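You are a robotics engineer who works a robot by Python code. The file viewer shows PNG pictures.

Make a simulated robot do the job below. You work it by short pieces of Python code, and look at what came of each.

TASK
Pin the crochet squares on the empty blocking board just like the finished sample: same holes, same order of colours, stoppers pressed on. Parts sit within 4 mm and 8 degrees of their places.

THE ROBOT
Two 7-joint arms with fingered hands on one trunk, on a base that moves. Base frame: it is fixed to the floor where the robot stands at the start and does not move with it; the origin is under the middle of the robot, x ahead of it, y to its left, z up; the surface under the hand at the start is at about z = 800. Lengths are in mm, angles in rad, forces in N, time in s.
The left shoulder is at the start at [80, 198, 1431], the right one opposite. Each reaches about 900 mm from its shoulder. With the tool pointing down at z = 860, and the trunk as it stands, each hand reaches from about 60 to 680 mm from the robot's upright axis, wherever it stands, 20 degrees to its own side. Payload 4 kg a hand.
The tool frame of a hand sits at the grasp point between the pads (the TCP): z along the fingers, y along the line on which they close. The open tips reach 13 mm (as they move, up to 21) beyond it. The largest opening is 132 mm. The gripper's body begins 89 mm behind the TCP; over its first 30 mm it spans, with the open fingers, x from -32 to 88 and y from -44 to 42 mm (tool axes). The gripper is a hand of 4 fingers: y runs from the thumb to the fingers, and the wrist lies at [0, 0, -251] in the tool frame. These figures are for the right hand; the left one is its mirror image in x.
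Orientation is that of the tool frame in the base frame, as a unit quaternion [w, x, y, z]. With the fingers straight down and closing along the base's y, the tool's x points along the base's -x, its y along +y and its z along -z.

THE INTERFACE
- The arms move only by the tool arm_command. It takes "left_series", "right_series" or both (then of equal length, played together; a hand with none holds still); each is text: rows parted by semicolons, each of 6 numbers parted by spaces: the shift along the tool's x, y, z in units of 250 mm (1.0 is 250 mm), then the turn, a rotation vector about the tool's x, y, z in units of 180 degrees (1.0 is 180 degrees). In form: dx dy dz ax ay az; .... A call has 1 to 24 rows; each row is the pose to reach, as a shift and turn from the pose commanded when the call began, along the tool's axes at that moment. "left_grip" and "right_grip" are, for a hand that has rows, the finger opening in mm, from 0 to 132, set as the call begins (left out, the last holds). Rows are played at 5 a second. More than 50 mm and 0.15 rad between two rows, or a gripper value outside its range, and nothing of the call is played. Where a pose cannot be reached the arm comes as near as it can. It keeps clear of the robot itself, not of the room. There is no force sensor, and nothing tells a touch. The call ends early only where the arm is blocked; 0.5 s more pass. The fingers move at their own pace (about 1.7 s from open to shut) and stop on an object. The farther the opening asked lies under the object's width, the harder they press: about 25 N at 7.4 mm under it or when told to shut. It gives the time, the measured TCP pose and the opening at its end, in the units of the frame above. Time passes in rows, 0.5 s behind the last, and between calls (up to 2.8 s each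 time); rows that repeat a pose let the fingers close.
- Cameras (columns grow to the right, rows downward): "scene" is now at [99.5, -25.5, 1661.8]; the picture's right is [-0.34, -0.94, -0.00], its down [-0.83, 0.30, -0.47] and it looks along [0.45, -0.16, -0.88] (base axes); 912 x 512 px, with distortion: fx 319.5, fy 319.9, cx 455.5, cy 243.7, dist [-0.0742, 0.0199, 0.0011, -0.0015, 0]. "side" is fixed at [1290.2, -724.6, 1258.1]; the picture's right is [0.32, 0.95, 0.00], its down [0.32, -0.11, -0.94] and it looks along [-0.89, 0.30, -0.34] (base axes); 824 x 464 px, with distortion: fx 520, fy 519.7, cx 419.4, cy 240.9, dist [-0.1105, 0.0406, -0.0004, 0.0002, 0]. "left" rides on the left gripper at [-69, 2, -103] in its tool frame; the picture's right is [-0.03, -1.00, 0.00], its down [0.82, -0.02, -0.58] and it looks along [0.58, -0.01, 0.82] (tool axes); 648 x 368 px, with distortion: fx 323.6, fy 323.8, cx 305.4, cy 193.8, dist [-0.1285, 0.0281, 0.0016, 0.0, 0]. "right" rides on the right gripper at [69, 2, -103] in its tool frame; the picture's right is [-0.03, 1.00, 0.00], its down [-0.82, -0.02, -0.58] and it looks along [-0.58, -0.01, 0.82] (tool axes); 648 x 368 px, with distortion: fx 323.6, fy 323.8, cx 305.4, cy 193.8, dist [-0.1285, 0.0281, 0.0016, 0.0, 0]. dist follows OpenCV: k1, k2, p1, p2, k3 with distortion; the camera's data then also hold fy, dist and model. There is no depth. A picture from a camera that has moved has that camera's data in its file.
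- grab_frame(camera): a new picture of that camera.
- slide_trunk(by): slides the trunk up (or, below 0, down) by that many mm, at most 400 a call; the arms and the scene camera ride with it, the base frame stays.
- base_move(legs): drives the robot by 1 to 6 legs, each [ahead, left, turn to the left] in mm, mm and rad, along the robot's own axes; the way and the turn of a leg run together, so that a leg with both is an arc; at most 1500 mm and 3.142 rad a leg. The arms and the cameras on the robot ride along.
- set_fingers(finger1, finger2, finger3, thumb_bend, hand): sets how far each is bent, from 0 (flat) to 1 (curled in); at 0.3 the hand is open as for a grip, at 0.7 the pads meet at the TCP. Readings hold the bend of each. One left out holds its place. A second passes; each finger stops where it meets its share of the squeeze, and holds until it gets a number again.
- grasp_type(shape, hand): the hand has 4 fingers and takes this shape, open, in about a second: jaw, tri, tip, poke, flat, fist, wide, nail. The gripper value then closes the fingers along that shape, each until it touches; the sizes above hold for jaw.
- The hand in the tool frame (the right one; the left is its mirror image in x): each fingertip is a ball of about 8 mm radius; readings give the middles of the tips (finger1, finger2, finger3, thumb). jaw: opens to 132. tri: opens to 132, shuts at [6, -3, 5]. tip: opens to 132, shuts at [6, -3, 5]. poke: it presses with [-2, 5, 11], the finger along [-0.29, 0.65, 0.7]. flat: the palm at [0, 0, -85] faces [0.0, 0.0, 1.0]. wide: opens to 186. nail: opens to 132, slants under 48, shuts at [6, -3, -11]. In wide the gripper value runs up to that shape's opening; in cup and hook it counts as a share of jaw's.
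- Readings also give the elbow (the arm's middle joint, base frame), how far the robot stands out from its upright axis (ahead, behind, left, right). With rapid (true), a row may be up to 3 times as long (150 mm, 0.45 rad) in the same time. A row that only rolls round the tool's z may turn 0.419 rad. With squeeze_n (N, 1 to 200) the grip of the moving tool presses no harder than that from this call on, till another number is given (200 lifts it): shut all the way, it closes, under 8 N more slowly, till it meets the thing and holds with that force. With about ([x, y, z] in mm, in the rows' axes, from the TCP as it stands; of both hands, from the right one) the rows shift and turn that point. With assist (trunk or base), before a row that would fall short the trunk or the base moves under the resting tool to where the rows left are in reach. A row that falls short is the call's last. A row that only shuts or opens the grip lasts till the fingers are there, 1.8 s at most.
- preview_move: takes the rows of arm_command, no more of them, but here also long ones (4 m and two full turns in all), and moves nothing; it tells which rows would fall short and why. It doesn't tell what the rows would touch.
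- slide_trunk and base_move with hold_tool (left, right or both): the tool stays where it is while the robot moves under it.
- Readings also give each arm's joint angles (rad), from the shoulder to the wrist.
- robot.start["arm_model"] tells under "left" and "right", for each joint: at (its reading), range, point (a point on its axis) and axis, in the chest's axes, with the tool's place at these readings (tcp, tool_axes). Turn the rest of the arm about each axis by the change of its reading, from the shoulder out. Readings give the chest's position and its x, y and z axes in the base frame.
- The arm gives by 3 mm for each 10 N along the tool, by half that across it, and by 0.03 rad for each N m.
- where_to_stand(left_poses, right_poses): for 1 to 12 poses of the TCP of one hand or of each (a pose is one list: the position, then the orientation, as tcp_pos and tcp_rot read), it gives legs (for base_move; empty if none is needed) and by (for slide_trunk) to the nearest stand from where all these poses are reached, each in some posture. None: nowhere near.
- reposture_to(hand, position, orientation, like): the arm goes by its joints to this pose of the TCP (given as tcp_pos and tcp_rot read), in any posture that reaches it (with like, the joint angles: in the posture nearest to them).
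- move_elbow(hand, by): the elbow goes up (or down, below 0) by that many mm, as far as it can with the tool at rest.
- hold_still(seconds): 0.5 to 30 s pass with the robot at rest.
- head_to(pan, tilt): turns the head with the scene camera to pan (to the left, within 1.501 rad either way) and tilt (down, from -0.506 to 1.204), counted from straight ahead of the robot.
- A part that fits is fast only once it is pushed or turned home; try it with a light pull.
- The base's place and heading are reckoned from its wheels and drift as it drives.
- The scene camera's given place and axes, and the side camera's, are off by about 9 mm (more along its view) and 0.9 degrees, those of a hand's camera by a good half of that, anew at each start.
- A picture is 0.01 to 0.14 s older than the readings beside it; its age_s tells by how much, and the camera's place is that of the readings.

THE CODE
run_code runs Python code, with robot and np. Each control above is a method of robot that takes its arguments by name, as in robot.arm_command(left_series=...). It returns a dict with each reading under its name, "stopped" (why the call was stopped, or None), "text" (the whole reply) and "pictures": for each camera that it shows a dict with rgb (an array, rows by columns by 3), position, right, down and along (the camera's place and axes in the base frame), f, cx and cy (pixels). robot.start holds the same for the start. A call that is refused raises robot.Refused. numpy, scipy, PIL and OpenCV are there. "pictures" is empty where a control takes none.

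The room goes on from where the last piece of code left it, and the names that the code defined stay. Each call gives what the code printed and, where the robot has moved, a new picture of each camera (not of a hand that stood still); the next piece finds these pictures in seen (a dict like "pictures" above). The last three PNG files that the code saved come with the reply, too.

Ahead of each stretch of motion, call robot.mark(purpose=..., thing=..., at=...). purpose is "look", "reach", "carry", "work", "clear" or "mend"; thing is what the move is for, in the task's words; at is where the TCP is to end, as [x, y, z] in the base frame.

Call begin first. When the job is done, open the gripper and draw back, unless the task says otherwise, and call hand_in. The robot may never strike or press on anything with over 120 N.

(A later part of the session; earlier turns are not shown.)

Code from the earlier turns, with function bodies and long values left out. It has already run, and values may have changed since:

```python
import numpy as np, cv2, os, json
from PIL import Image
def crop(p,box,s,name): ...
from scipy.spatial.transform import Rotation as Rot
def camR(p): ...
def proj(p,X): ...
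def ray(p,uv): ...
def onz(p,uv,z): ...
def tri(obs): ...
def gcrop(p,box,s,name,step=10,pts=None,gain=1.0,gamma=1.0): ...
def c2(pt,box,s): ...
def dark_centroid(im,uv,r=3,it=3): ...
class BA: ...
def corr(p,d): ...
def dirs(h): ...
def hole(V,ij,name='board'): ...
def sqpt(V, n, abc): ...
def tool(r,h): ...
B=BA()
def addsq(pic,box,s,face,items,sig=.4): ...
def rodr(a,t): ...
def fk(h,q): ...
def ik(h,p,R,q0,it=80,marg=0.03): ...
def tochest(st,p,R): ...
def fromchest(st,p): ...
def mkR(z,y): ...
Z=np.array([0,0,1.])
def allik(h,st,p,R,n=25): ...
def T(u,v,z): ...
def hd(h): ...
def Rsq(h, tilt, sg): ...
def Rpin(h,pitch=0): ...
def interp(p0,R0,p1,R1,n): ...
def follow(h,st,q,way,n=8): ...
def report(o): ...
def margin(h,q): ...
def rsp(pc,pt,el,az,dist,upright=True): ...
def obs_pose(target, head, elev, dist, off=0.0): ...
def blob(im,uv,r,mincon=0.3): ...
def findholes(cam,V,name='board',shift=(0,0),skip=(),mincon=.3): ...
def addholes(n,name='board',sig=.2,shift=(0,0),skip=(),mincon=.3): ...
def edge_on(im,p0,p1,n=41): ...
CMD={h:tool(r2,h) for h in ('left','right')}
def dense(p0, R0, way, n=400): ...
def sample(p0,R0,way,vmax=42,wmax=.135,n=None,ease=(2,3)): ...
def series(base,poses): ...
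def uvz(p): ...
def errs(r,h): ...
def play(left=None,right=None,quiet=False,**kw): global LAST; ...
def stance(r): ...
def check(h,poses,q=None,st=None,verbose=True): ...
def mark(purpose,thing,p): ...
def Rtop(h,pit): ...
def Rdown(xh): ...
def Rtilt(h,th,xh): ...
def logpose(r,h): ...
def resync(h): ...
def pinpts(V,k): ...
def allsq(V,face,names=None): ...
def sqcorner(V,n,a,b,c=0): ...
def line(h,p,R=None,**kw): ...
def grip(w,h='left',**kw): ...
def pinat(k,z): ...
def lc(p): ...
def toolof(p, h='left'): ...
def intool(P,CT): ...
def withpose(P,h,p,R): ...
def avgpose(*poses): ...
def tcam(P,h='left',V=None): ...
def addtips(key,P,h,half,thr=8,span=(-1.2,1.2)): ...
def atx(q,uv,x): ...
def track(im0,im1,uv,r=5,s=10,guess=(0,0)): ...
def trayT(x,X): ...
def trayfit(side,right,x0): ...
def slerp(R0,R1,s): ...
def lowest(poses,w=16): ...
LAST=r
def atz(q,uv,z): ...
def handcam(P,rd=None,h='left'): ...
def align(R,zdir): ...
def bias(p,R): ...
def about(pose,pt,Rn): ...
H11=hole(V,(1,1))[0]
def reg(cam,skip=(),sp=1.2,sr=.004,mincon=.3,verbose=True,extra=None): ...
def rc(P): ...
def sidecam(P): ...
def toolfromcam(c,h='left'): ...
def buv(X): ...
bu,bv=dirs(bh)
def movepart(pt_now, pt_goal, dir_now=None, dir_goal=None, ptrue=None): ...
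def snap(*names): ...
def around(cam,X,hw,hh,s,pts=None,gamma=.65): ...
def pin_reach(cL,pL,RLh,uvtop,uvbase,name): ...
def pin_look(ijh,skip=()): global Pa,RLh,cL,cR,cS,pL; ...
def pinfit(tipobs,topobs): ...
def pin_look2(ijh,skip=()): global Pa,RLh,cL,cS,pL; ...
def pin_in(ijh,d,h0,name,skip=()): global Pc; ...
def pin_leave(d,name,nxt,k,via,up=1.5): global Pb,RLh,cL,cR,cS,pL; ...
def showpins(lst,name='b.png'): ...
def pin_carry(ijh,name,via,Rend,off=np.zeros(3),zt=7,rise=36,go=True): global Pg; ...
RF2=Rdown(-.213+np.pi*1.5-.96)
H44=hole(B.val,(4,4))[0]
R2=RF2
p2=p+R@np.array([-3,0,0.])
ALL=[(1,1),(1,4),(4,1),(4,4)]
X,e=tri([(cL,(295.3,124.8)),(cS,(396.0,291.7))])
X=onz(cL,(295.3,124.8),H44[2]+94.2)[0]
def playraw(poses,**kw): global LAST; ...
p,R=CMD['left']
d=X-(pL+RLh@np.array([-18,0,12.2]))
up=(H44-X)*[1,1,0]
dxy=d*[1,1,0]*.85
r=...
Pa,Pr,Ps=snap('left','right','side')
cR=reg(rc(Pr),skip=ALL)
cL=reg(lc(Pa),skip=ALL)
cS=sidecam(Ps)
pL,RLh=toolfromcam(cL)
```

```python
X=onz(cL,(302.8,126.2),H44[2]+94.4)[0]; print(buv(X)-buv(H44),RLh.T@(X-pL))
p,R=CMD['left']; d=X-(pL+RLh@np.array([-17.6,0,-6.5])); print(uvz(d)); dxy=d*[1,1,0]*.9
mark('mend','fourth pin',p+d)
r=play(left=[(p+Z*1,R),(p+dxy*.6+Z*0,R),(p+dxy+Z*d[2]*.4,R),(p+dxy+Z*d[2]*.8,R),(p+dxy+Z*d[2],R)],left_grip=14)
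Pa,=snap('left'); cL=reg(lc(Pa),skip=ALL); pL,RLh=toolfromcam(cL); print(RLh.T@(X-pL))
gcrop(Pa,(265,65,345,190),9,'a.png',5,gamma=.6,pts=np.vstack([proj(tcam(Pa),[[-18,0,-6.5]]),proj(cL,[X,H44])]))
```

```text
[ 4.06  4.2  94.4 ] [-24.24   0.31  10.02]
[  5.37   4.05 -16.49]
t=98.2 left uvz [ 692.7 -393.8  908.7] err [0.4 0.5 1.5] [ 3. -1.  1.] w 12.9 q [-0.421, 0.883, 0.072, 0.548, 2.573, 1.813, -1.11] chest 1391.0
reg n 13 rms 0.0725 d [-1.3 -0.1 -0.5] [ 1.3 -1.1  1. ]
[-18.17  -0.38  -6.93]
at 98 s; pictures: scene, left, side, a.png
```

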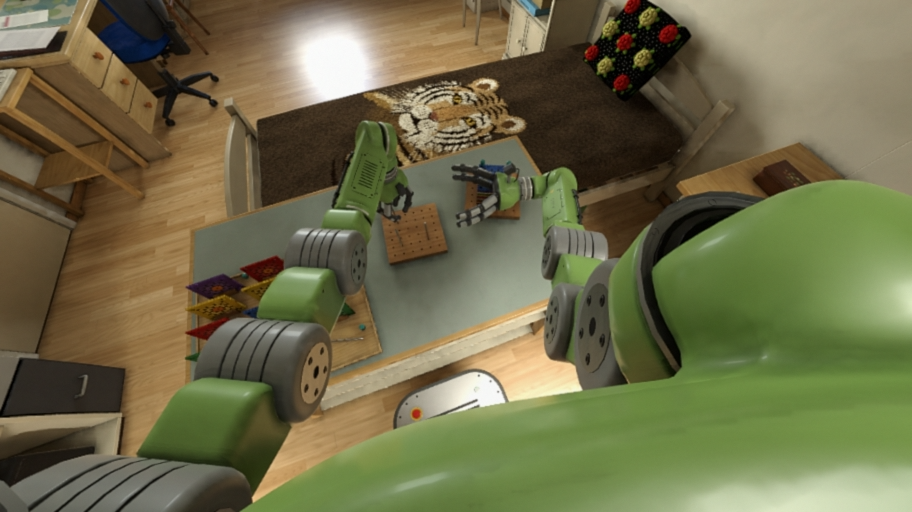

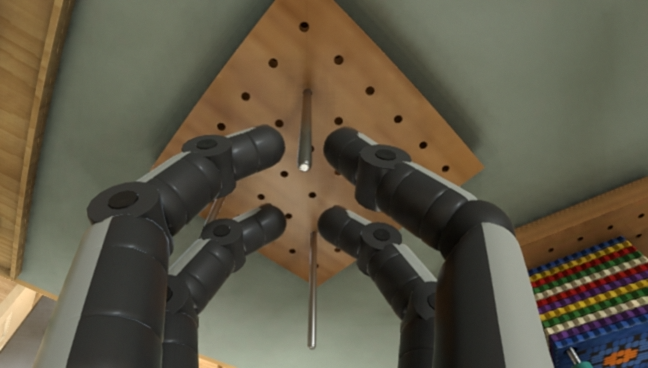

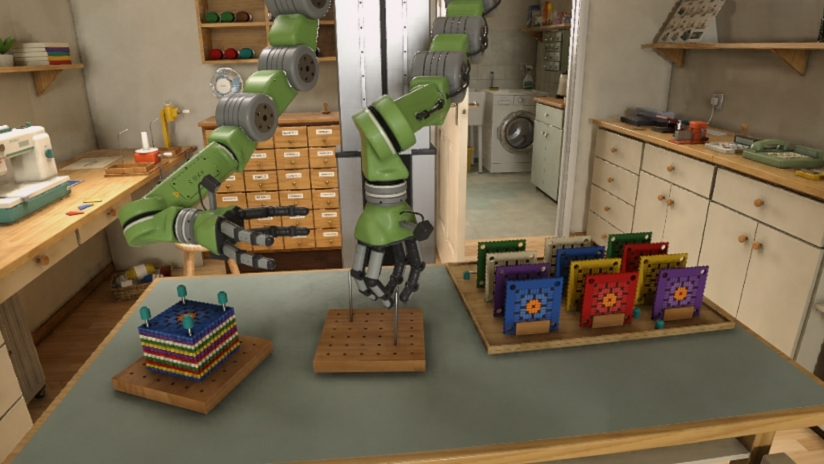

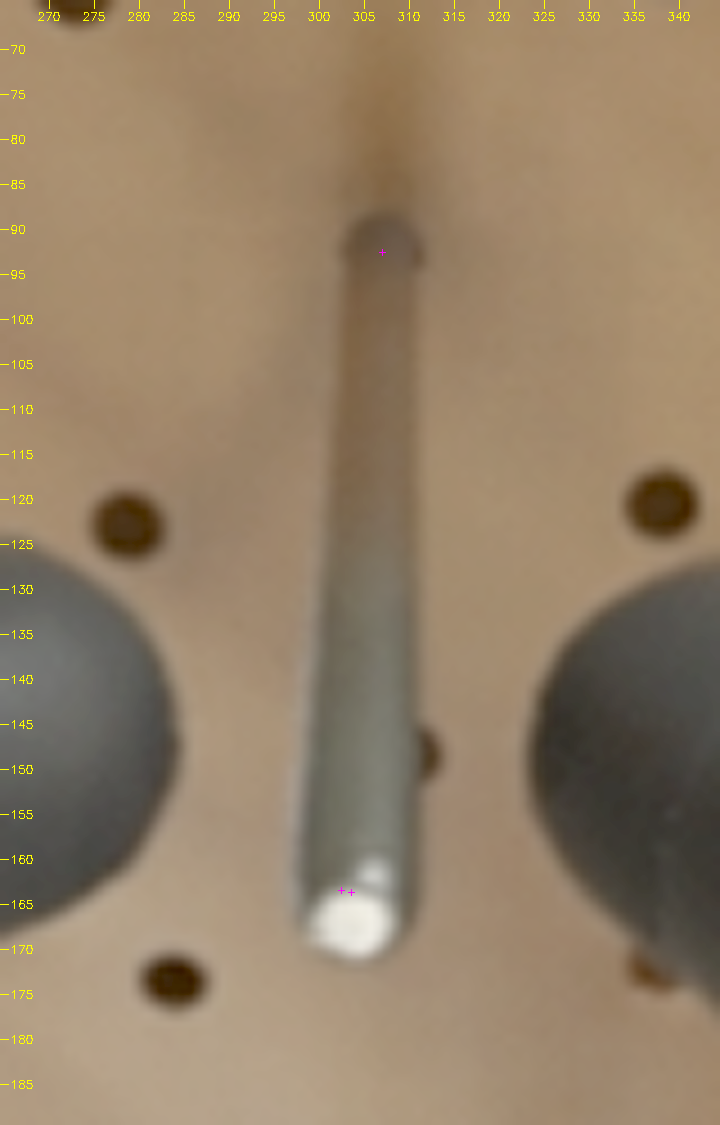

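```python
X=onz(cL,(303.7,167.0),H44[2]+94.4)[0]; print(buv(X)-buv(H44))
p,R=CMD['left']; r=play(left=[(p+R[:,0]*.7,R)]); r=grip(2.5,squeeze_n=3); print(r['left_fingertips'])
Pb,=snap('left')
p,R=CMD['left']; up=(H44-X)*[1,1,0]*.9
r=play(left=[(p+up*s,R) for s in (.35,.7,1)]); print(r['left_fingertips'])
Pa,Pr,Ps=snap('left','right','side'); cR=reg(rc(Pr),skip=ALL); cL=reg(lc(Pa),skip=ALL); cS=sidecam(Ps); pL,RLh=toolfromcam(cL)
Image.fromarray(np.hstack([gcrop(Pb,(285,75,321,175),9,None,5,gamma=.65)]+[around(c,H44+Z*55,18,50,9,[H44+Z*z for z in (0,30,60,80,94.3)]) for c in (cL,cR,cS)])).save('a.png')
```

```text
[ 3.14  3.33 94.4 ]
t=98.6 left uvz [ 690.8 -393.4  908.2] err [-0.9  1.3  1. ] [ 1. -2.  1.] w 12.9 q [-0.421, 0.873, 0.079, 0.557, 2.569, 1.819, -1.112] chest 1391.0
t=99.7 left uvz [ 690.9 -393.4  908.2] err [-0.8  1.3  1. ] [ 1. -2.  1.] w 0.1 q [-0.421, 0.873, 0.079, 0.557, 2.569, 1.819, -1.112] chest 1391.0
[[-18.2, 9.0, 4.3], [18.5, 6.0, 4.6], [17.9, -7.0, 4.7], [-18.2, -6.7, 5.7]]
t=100.6 left uvz [ 689.5 -395.8  907.3] err [0.9 1.6 0.1] [ 1. -2.  1.] w 0.1 q [-0.428, 0.864, 0.086, 0.565, 2.566, 1.824, -1.108] chest 1391.0
[[-17.9, 4.8, 4.0], [18.5, 6.0, 4.6], [17.9, -7.0, 4.7], [-17.6, -4.6, 5.4]]
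reg n 28 rms 0.1025 d [-0.1  1.2  1.8] [ 2.7 -2.6 -0.9]
reg n 11 rms 0.08 d [ 0.  -0.3 -0.6] [-0.4 -1.8  0. ]
at 101 s; pictures: scene, left, side, a.png
```

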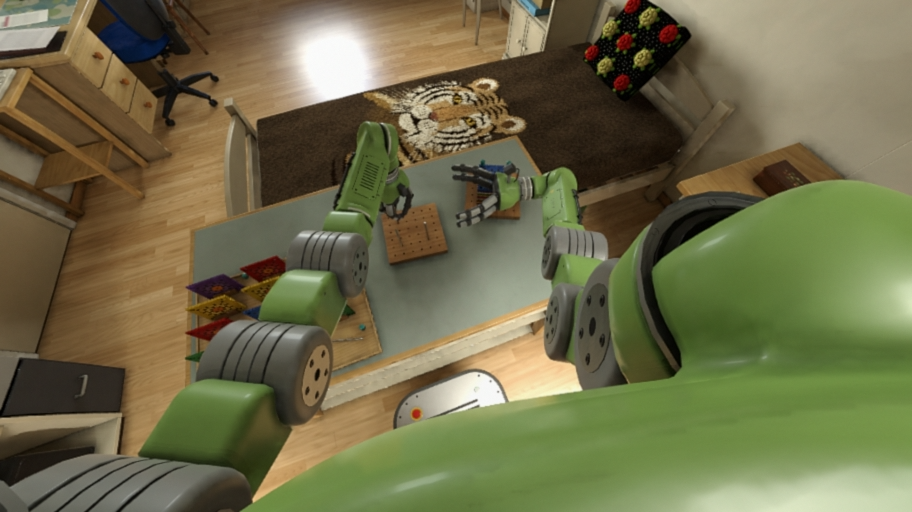

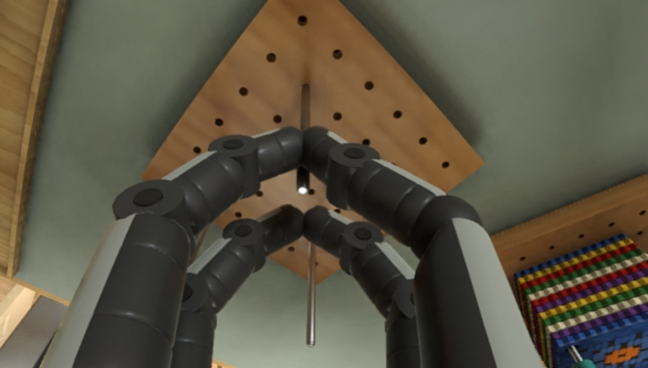

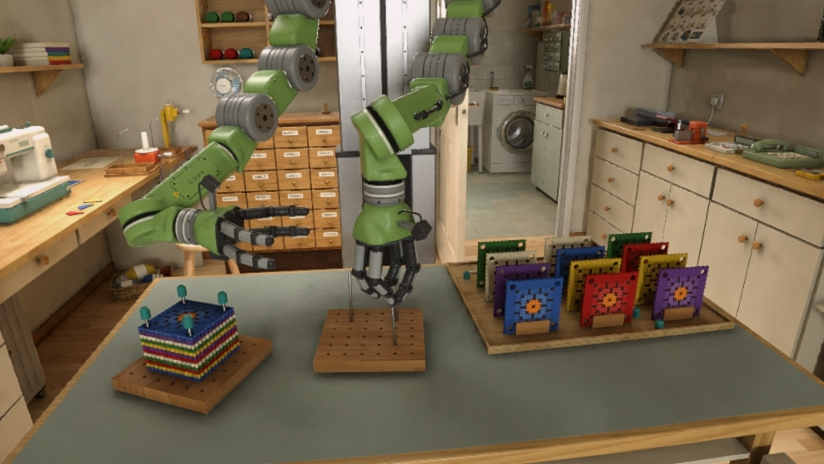

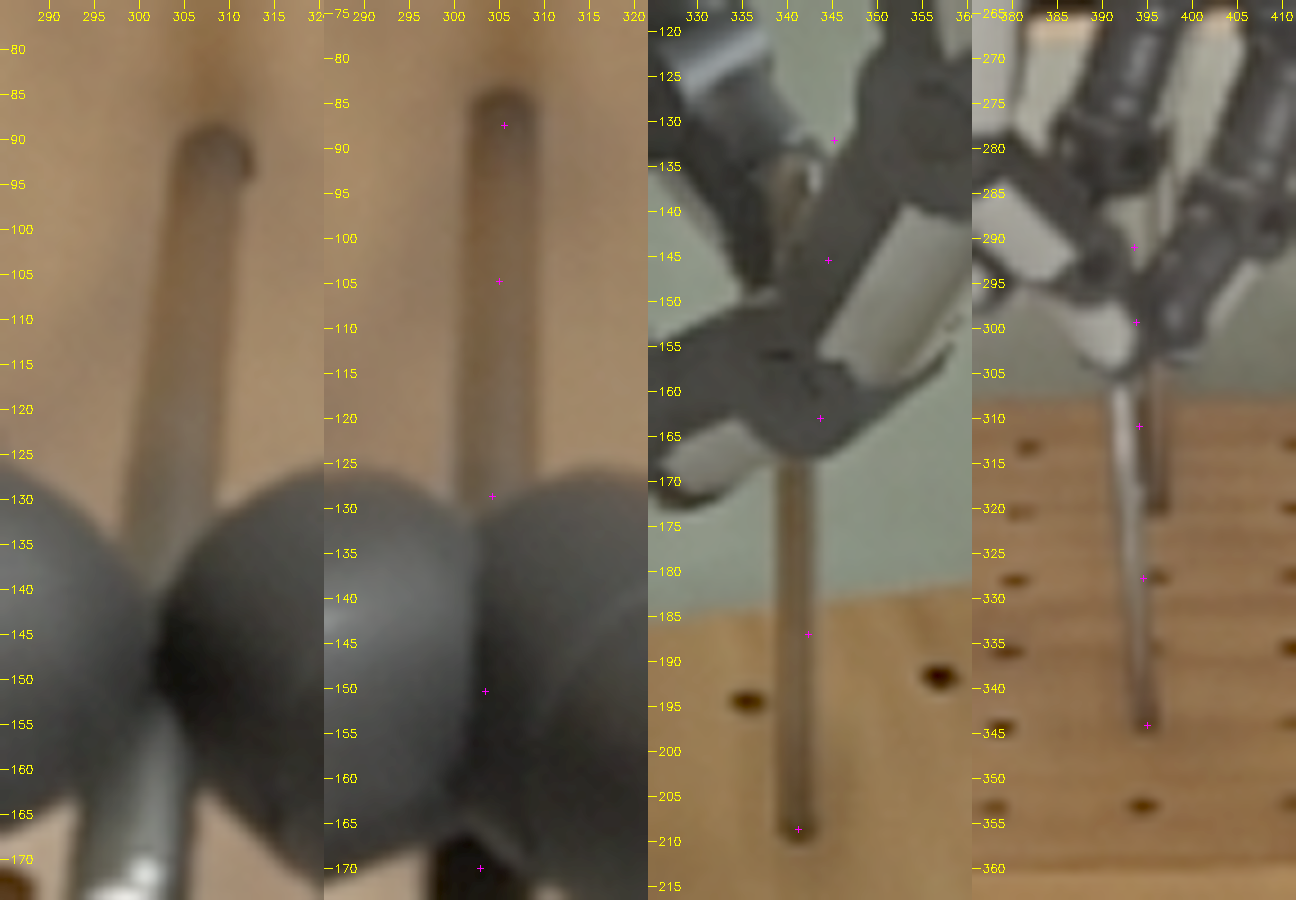

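```python
p,R=CMD['left']; r=play(left=[(p-R[:,0]*4,R),(p-R[:,0]*9,R)],left_grip=0)
r=robot.slide_trunk(by=-56,hold_tool='both'); LAST=r; print(r['stopped'],r['chest position'],errs(r,'left'),r['left_fingertips'])
Pa,Pr,Ps=snap('left','right','side'); cR=reg(rc(Pr),skip=ALL); cL=reg(lc(Pa),skip=ALL); cS=sidecam(Ps); pL,RLh=toolfromcam(cL); print(uvz(pL-CMD['left'][0]))
Image.fromarray(np.hstack([around(c,H44+Z*94.3,22,28,10,[H44+Z*94.3]) for c in (cL,cR,cS)])).save('a.png')
```

```text
t=101.5 left uvz [ 696.6 -391.4  905.9] err [ 0.6  0.8 -1.3] [ 1. -2.  1.] w 0.1 q [-0.415, 0.909, 0.052, 0.525, 2.583, 1.791, -1.105] chest 1391.0
None [-2.8, -359.5, 1348.9] (array([ 0.51,  0.38, -1.  ]), array([ 0., -0.,  0.])) [[-17.9, 4.8, 4.0], [18.5, 6.0, 4.6], [17.9, -7.0, 4.7], [-17.6, -4.6, 5.4]]
reg n 28 rms 0.0875 d [0.  1.  1.9] [ 3.2 -2.4 -0.9]
reg n 10 rms 0.06 d [-0.5 -1.2 -0. ] [ 0.6 -1.7  1.6]
[-0.39  2.06  0.79]
at 104 s; pictures: scene, left, side, a.png
```

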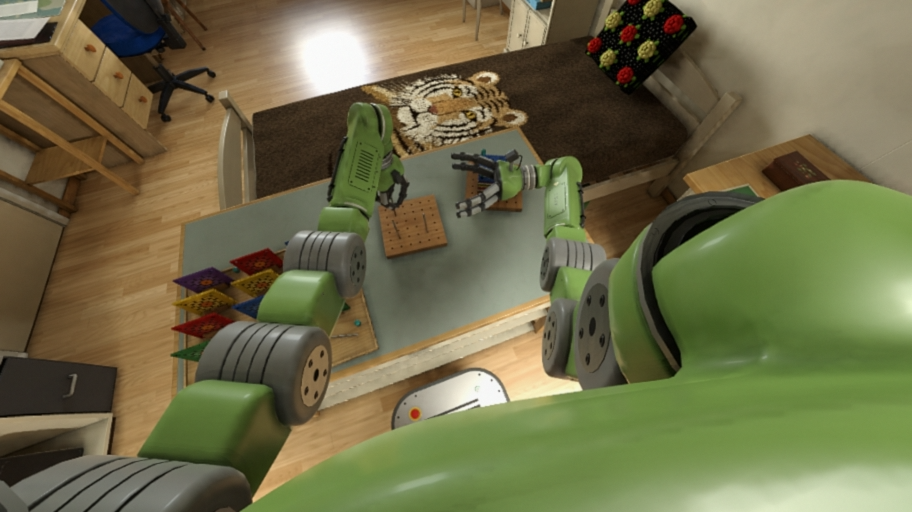

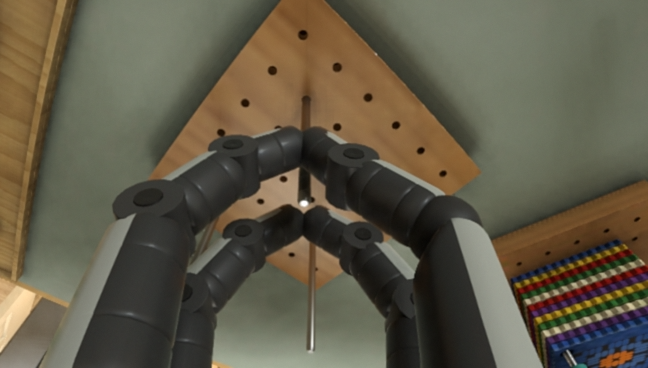

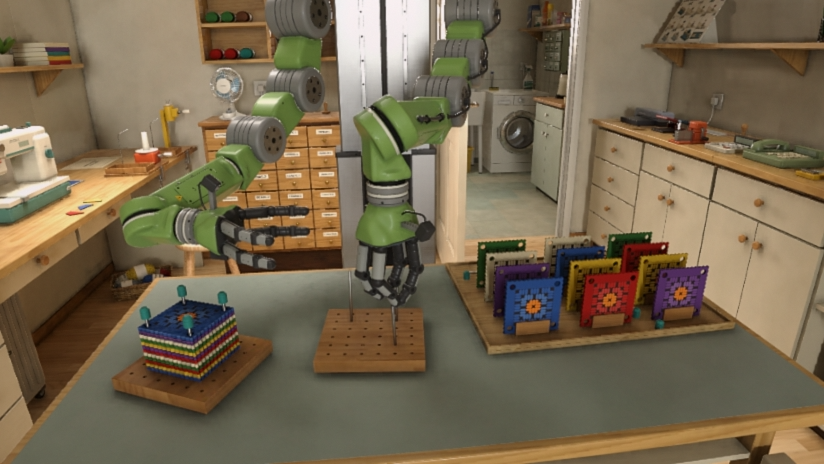

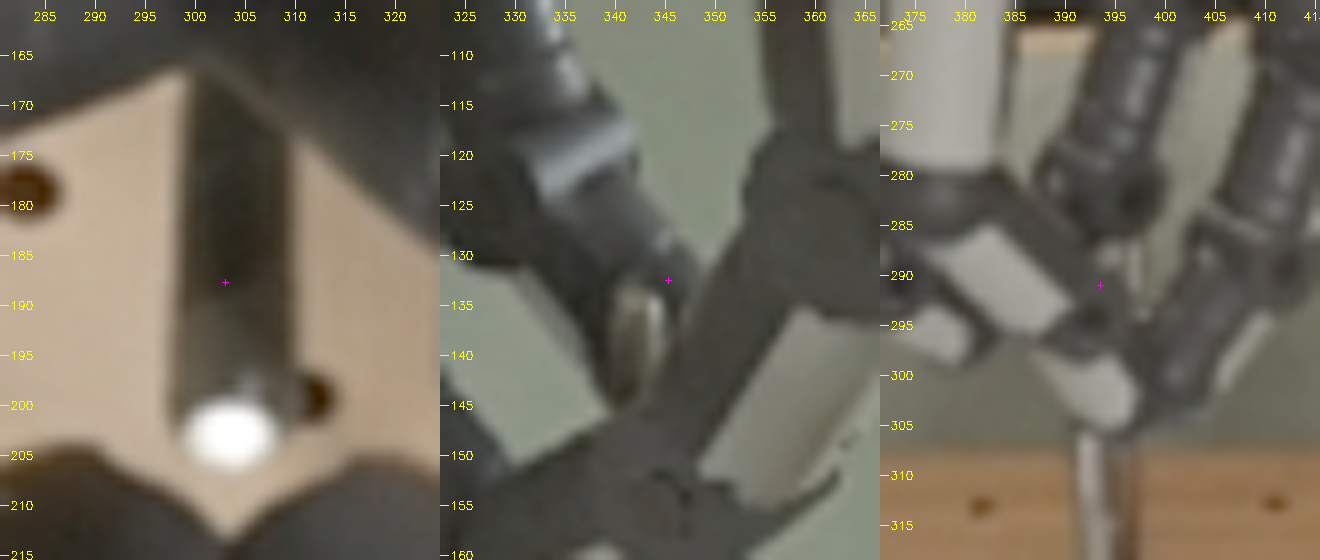

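```python
X,e=tri([(cL,(303.5,203.0)),(cR,(342.3,134.0))]); print(buv(X)-buv(H44),e,RLh.T@(X-pL))
seat=pL+RLh@np.array([10.1,-.5,5]); goal=H44+(bu*.3+bv*1.8)*(seat[2]-H44[2])/94; d=(goal-seat)*[1,1,0]; print(uvz(d))
p,R=CMD['left']; r=play(left=[(p+d*s,R) for s in (.35,.6,.78,.9,.97)])
Pa,=snap('left'); cL=reg(lc(Pa),skip=ALL); pL,RLh=toolfromcam(cL)
Image.fromarray(np.hstack([around(c,H44+Z*94.3,22,28,10,[H44+Z*94.3]) for c in (cL,)])).save('a.png')
```

```text
[-4.17 -4.1  95.29] [array([ 0.3, -0.1]), array([-0.1, -0. ])] [-2.44 -0.73 -7.48]
[15.37 12.24 -0.  ]
t=104.9 left uvz [ 710.6 -379.6  907. ] err [-0.2  0.8 -0.2] [ 1. -2.  1.] w 0.1 q [-0.387, 0.937, 0.047, 0.62, 2.505, 1.953, -1.213] chest 1348.9
reg n 7 rms 0.14 d [ 0.3 -0.  -0.5] [ 4.4 -4.5  0.9]
at 105 s; pictures: scene, left, side, a.png
```

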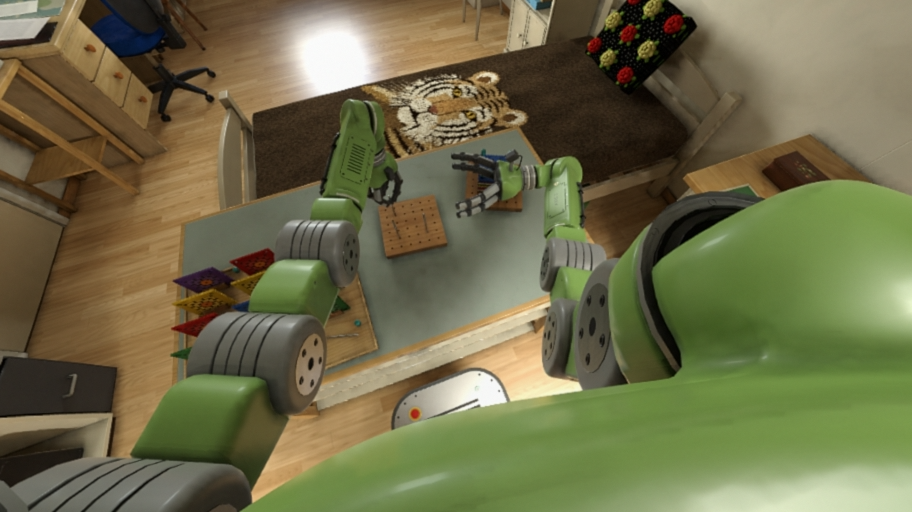

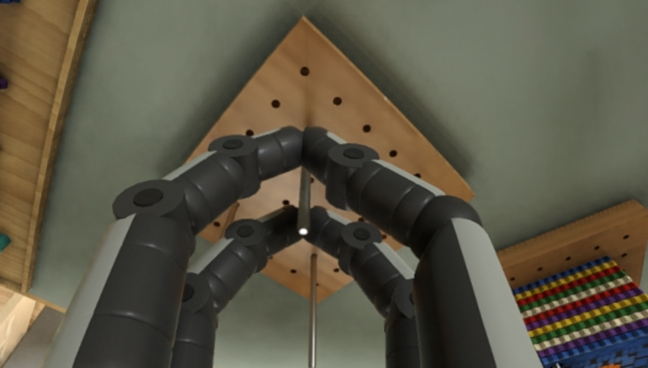

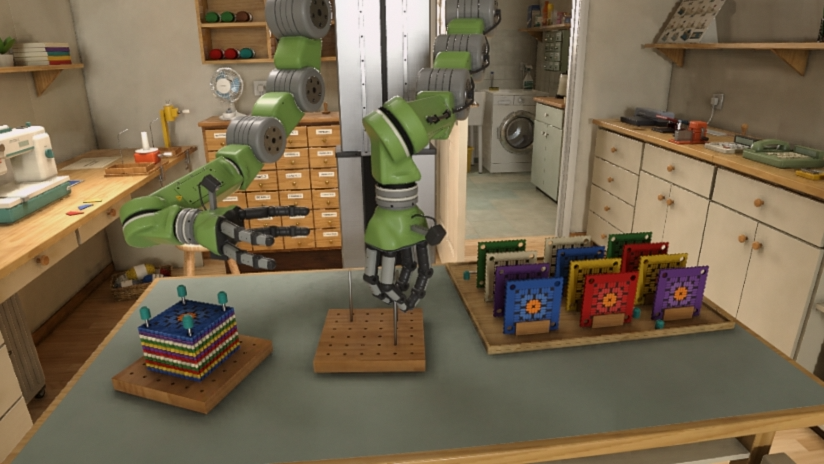

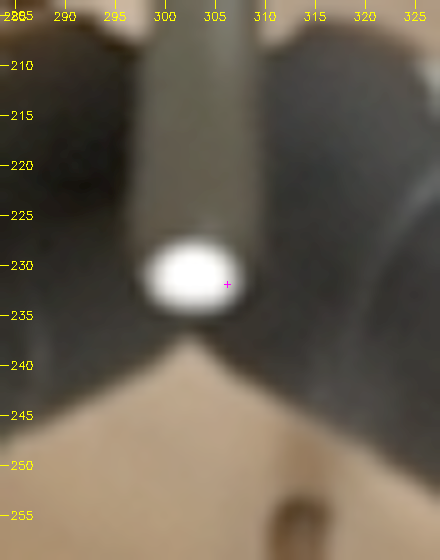

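```python
RF3=Rdown(-.213+np.radians(170)); H41=hole(B.val,(4,1))[0]
X11=H11+bv*1.6+Z*94.6; pg=X11-RF3@np.array([-18,0,-6.5])-T(0,1.8,.3)
p,R=CMD['left']; q=p+R[:,0]*5
first=[(p+R[:,0]*3,R),(q+Z*5,R),(q+Z*18,R)]
way=[(q+Z*42,R),(pg+Z*48,RF3),(pg+Z*24,RF3)]
pl=first+sample(*first[-1],way,vmax=36,ease=(1,2))+[(pg+Z*dz,RF3) for dz in (14,6,1.5,0)]; print(len(pl))
t=robot.preview_move(left_series=series(CMD['left'],pl))['text']; print(t)
if t.startswith('every row'):
    mark('mend','near right pin',pg); r=play(left=pl[:3]); r=play(left=pl[3:],left_grip=15)
    Pa,Pr,Ps=snap('left','right','side'); cR=reg(rc(Pr),skip=ALL); cL=reg(lc(Pa),skip=ALL); cS=sidecam(Ps); pL,RLh=toolfromcam(cL); print(uvz(pL-CMD['left'][0]),RLh.T@(X11-pL))
    gcrop(Pa,(265,65,345,190),9,'a.png',5,gamma=.6,pts=np.vstack([proj(tcam(Pa),[[-18,0,-6.5]]),proj(cL,[X11,H11])])); showpins([(1,4),(4,4)])
```

```text
14
every row is in reach
left fingertips at the last pose, as now bent (base frame): [[508.0, -570.0, 904.0], [475.0, -556.0, 903.0], [471.0, -566.0, 903.0], [505.0, -578.0, 903.0]]
t=106.0 left uvz [ 706.7 -383.3  925.3] err [-0.1 -0.   0.1] [ 1. -2.  1.] w 0.1 q [-0.394, 0.888, 0.113, 0.67, 2.45, 2.053, -1.258] chest 1348.9
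t=108.6 left uvz [ 598.2 -452.1  908.7] err [-1.3  0.4  0.7] [-2. -2. -1.] w 13.2 q [-0.59, 0.466, 0.443, 0.901, 2.321, 2.269, -1.979] chest 1348.9
reg n 27 rms 0.0825 d [0.  1.2 1.9] [ 2.7 -2.6 -0.6]
reg n 11 rms 0.0675 d [ 0.1 -0.3 -0.2] [ 0.  -0.   0.9]
[-1.03  1.59  0.7 ] [-18.99   0.4   -6.07]
at 109 s; pictures: scene, left, side, a.png, b.png
```

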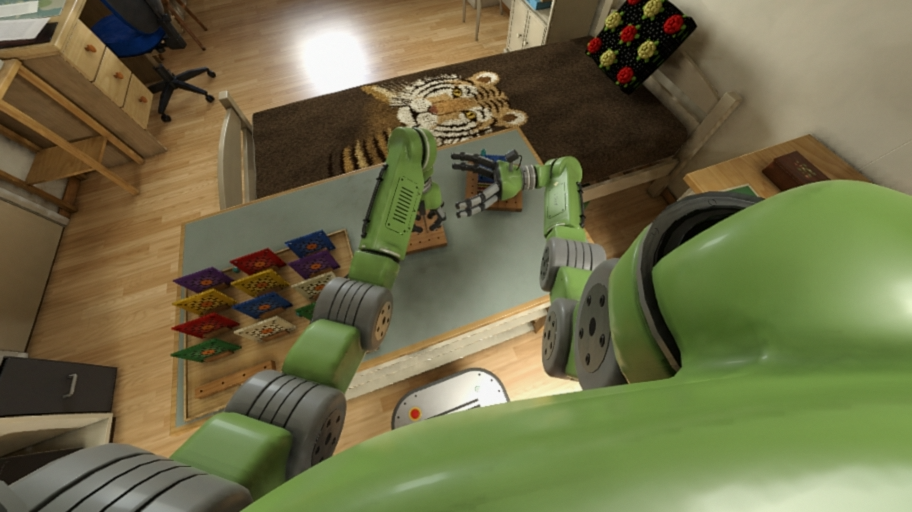

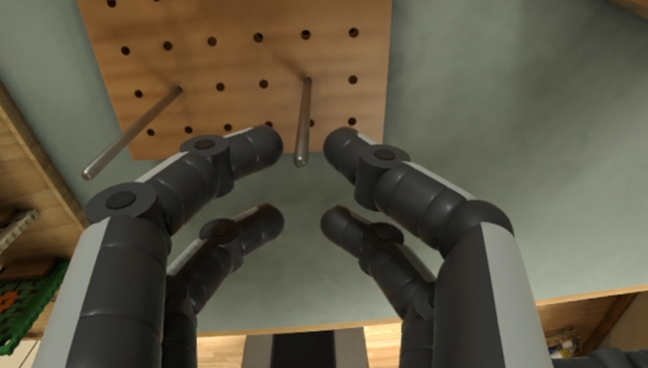

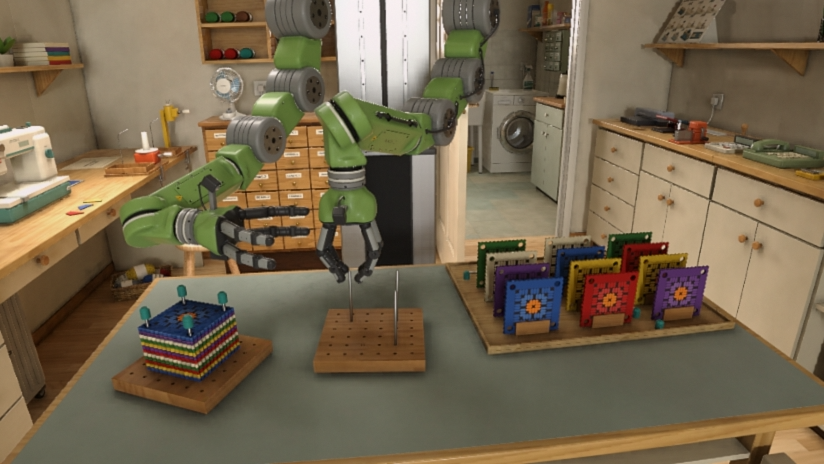

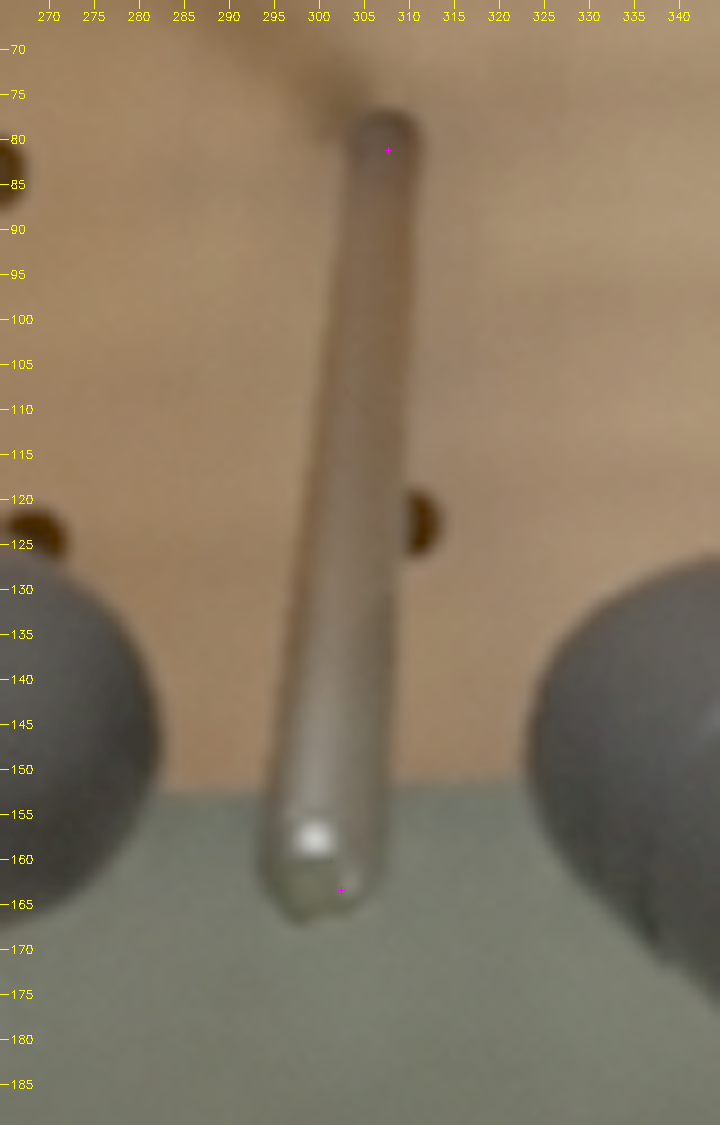

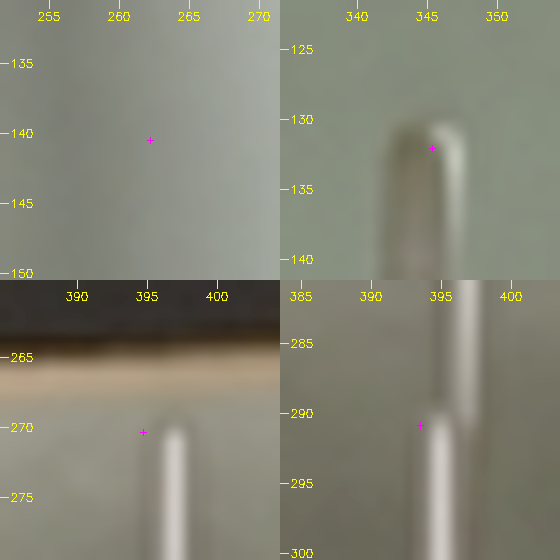

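```python
r=grip(2.5,squeeze_n=5); print(r['left_fingertips'])
Pg,=snap('left'); gcrop(Pg,(280,65,330,180),8,'c.png',5,gamma=.6)
u1,sc=track(Pa['rgb'],Pg['rgb'],(300,162),4,10); print(u1-(300,162),sc)
if abs(u1[1]-162)<3 and sc>.6:
    p,R=CMD['left']; d=H41-H11; mark('carry','near right pin',p+d+Z*22)
    first=[(p+Z*dz,R) for dz in (2,8,15,21,24)]
    pl=first+sample(*first[-1],[(p+Z*26+d*.1,R),(p+Z*26+d*.9,R),(p+Z*21+d,R)],vmax=22,ease=(3,3))
    r=play(left=pl); print(r['left_fingertips']); pin_look((4,1),[(1,4),(4,4)])
```

```text
t=109.7 left uvz [ 598.1 -452.   908.5] err [-1.4  0.5  0.5] [-2. -2.  1.] w 0.0 q [-0.59, 0.466, 0.443, 0.901, 2.321, 2.269, -1.979] chest 1348.9
[[-17.9, 9.7, 5.1], [18.3, 7.1, 4.1], [17.8, -5.2, 4.4], [-17.3, -6.8, 5.5]]
[-3.69 -1.79] 0.9536691
t=112.5 left uvz [ 677.2 -458.7  929.3] err [0.1 1.7 0.3] [-2. -0.  1.] w 0.0 q [-0.529, 0.935, 0.136, 0.56, 2.485, 1.993, -1.878] chest 1348.9
[[-17.9, 9.7, 5.1], [17.5, 6.0, 4.3], [17.8, -5.2, 4.4], [-17.2, -6.4, 6.2]]
reg n 29 rms 0.105 d [-0.   1.1  1.9] [ 2.8 -2.8 -0.9]
reg n 17 rms 0.0775 d [ 0.8 -1.2  0.2] [-0.2 -0.8  0.3]
tool-cmd [0.79 1.42 0.75]
nominal tip [0.71 1.24 6.03]
at 113 s; pictures: scene, left, side, c.png, a.png
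```

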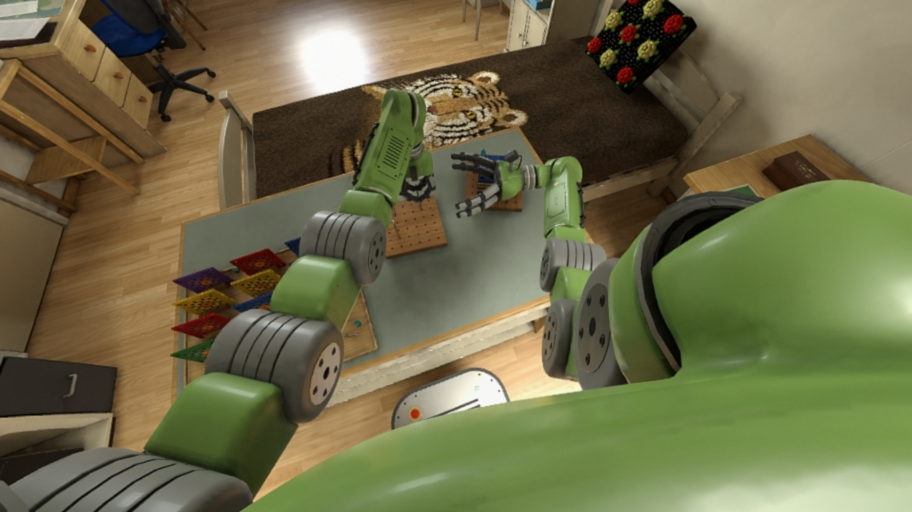

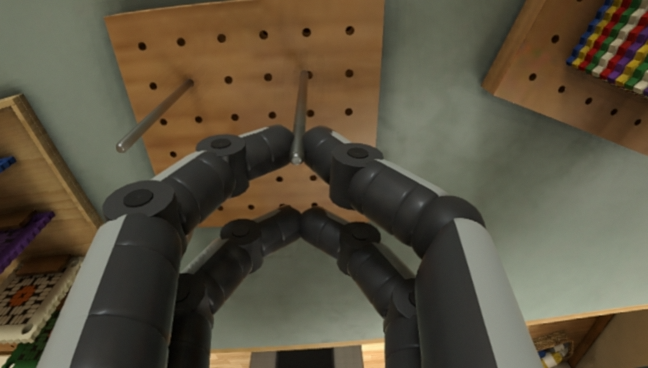

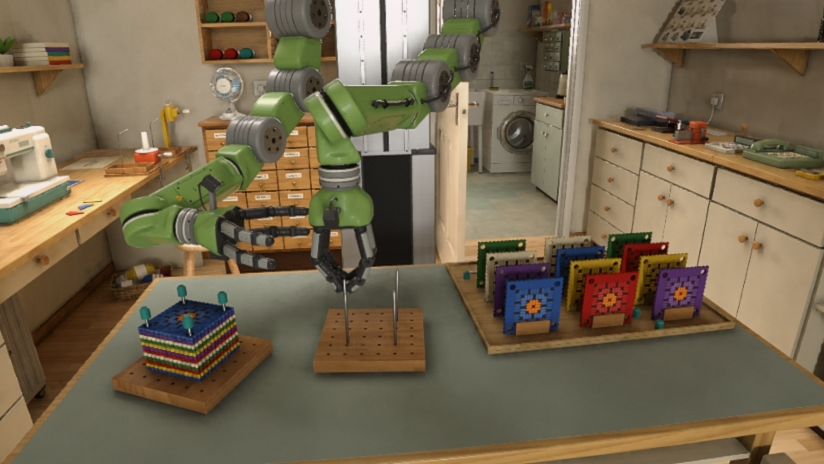

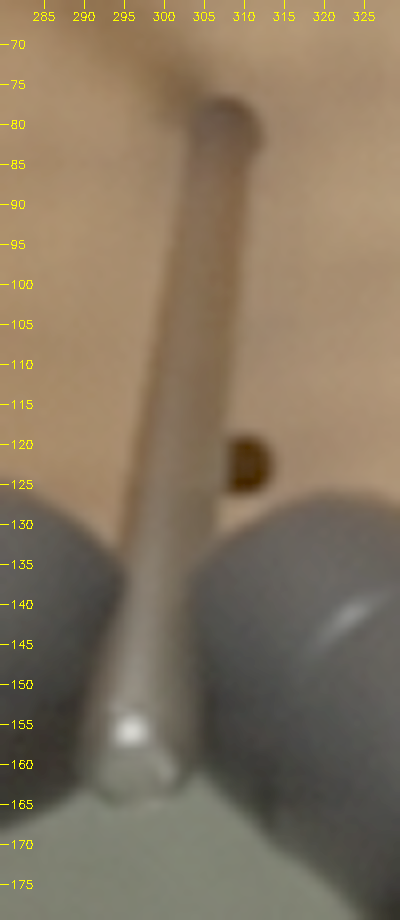

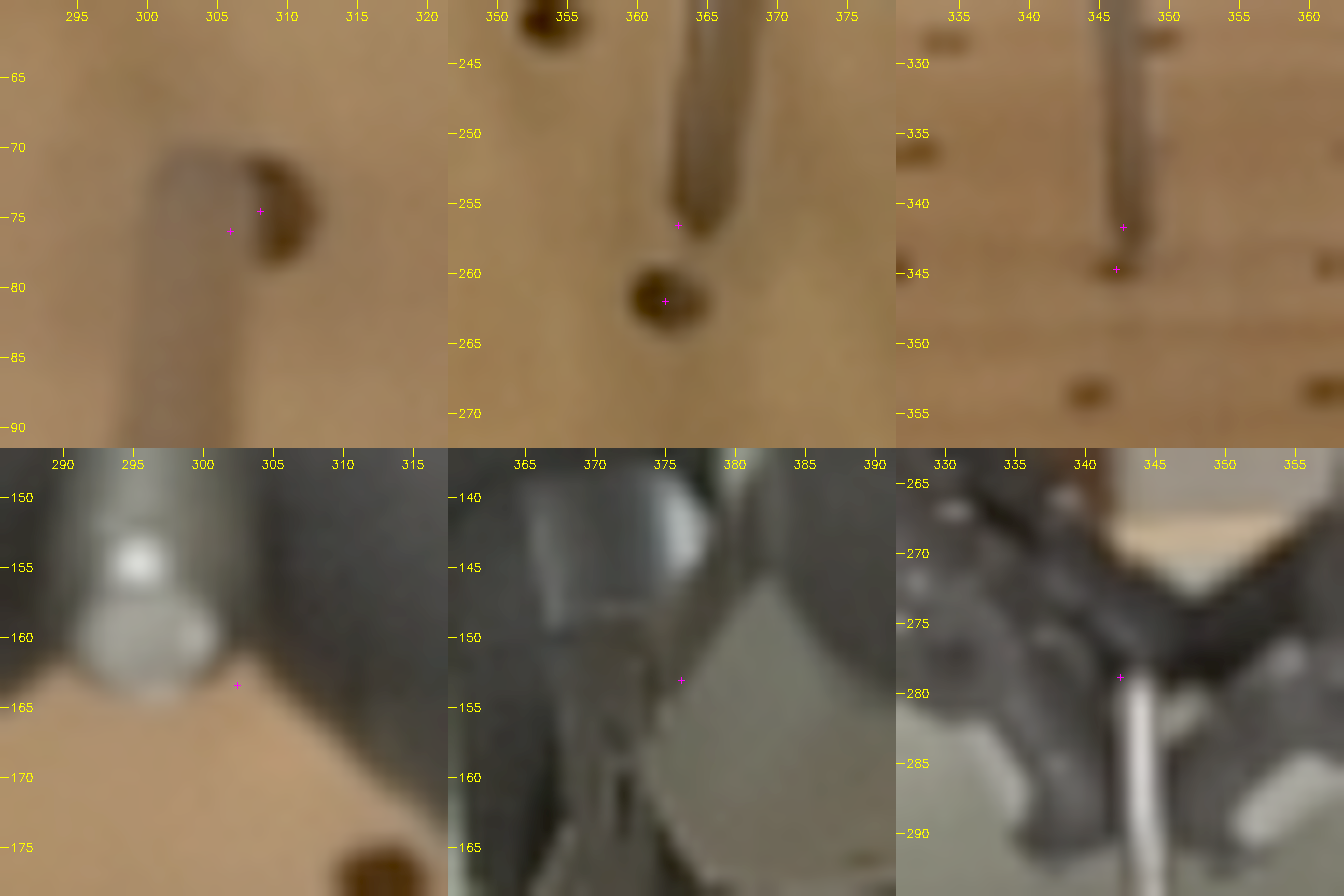

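```python
import inspect,time
tip,top=pinfit([(cL,(304.2,73.0),.3),(cR,(364.7,256.0),.4),(cS,(347.3,342.5),.4)],[(cL,(296.2,160.3),.5),(cS,(343.9,279.2),.4)])
print('tip',buv(tip)-buv(H41),'top',buv(top)-buv(H41)); print('tool',RLh.T@(tip-pL),RLh.T@(top-pL))
tp=movepart(tip,H41+Z*1.8+(tip-H41)*[.2,.2,0],top-tip,Z,pL); tipT=RLh.T@(tip-pL)
print(uvz(tp[0]-CMD['left'][0]),Rot.from_matrix(tp[1]@CMD['left'][1].T).as_rotvec())
print(robot.preview_move(left_series=series(CMD['left'],[tp,(tp[0]-Z*20,tp[1])]))['text'][:400])
```

```text
res [ 0.2 -0.1 -0.4 -0.5 -0.2  0.1 -0.1  0.1 -0.3  0.5  0.2]
tip [2.6  2.23 5.67] top [  1.94   3.37 115.71]
tool [-19.81   1.12 103.86] [-18.95   2.12  -6.18]
[-1.74 -2.7  -3.76] [0.01 0.   0.  ]
every row is in reach
left fingertips at the last pose, as now bent (base frame): [[582.0, -592.0, 900.0], [547.0, -582.0, 902.0], [543.0, -592.0, 901.0], [576.0, -606.0, 899.0]]
at 113 s; pictures: scene, side
```

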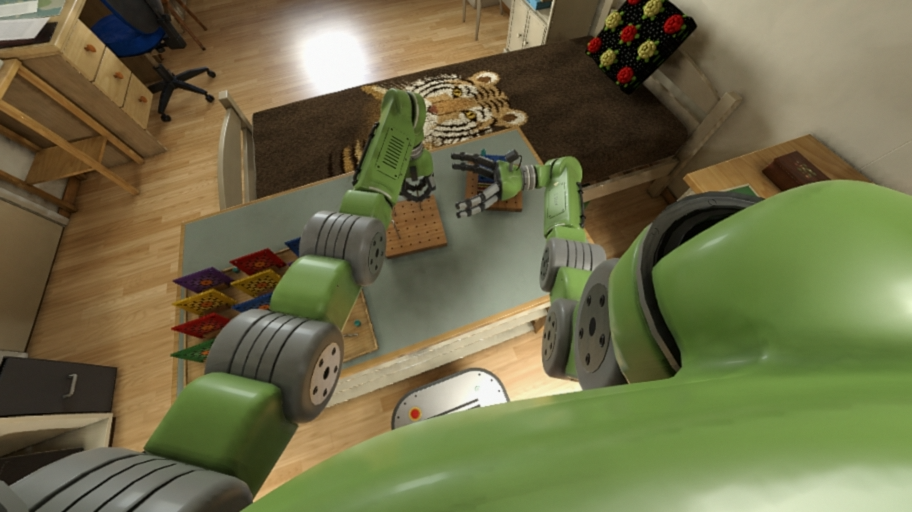

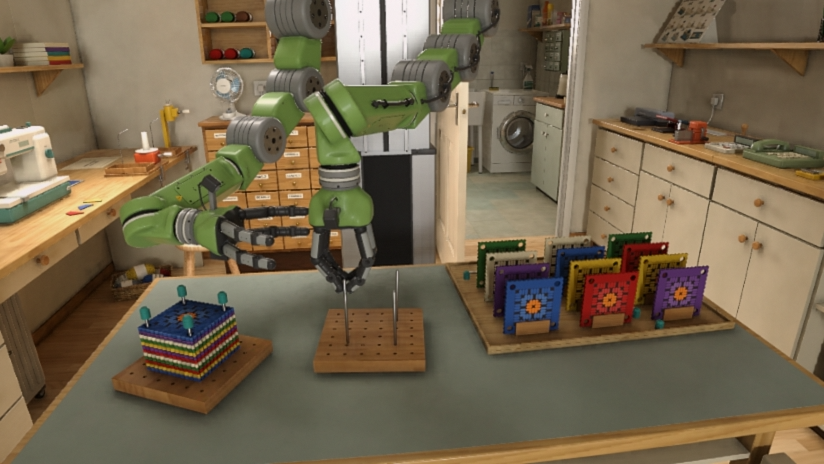

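```python
mark('carry','third pin',tp[0]); play(left=[tp]); ex=pin_look2((4,1),[(1,4),(4,4)])
```

```text
t=113.3 left uvz [ 675.9 -461.5  925. ] err [ 0.6  1.5 -0.2] [-1. -5. -1.] w 0.0 q [-0.538, 0.951, 0.115, 0.543, 2.487, 1.97, -1.861] chest 1348.9
reg n 19 rms 0.09 d [ 0.4 -0.8  0.2] [-0.8 -0.4  0.8]
tip [0.62 1.1  0.78]
at 113 s; pictures: scene, left, side, a.png
```

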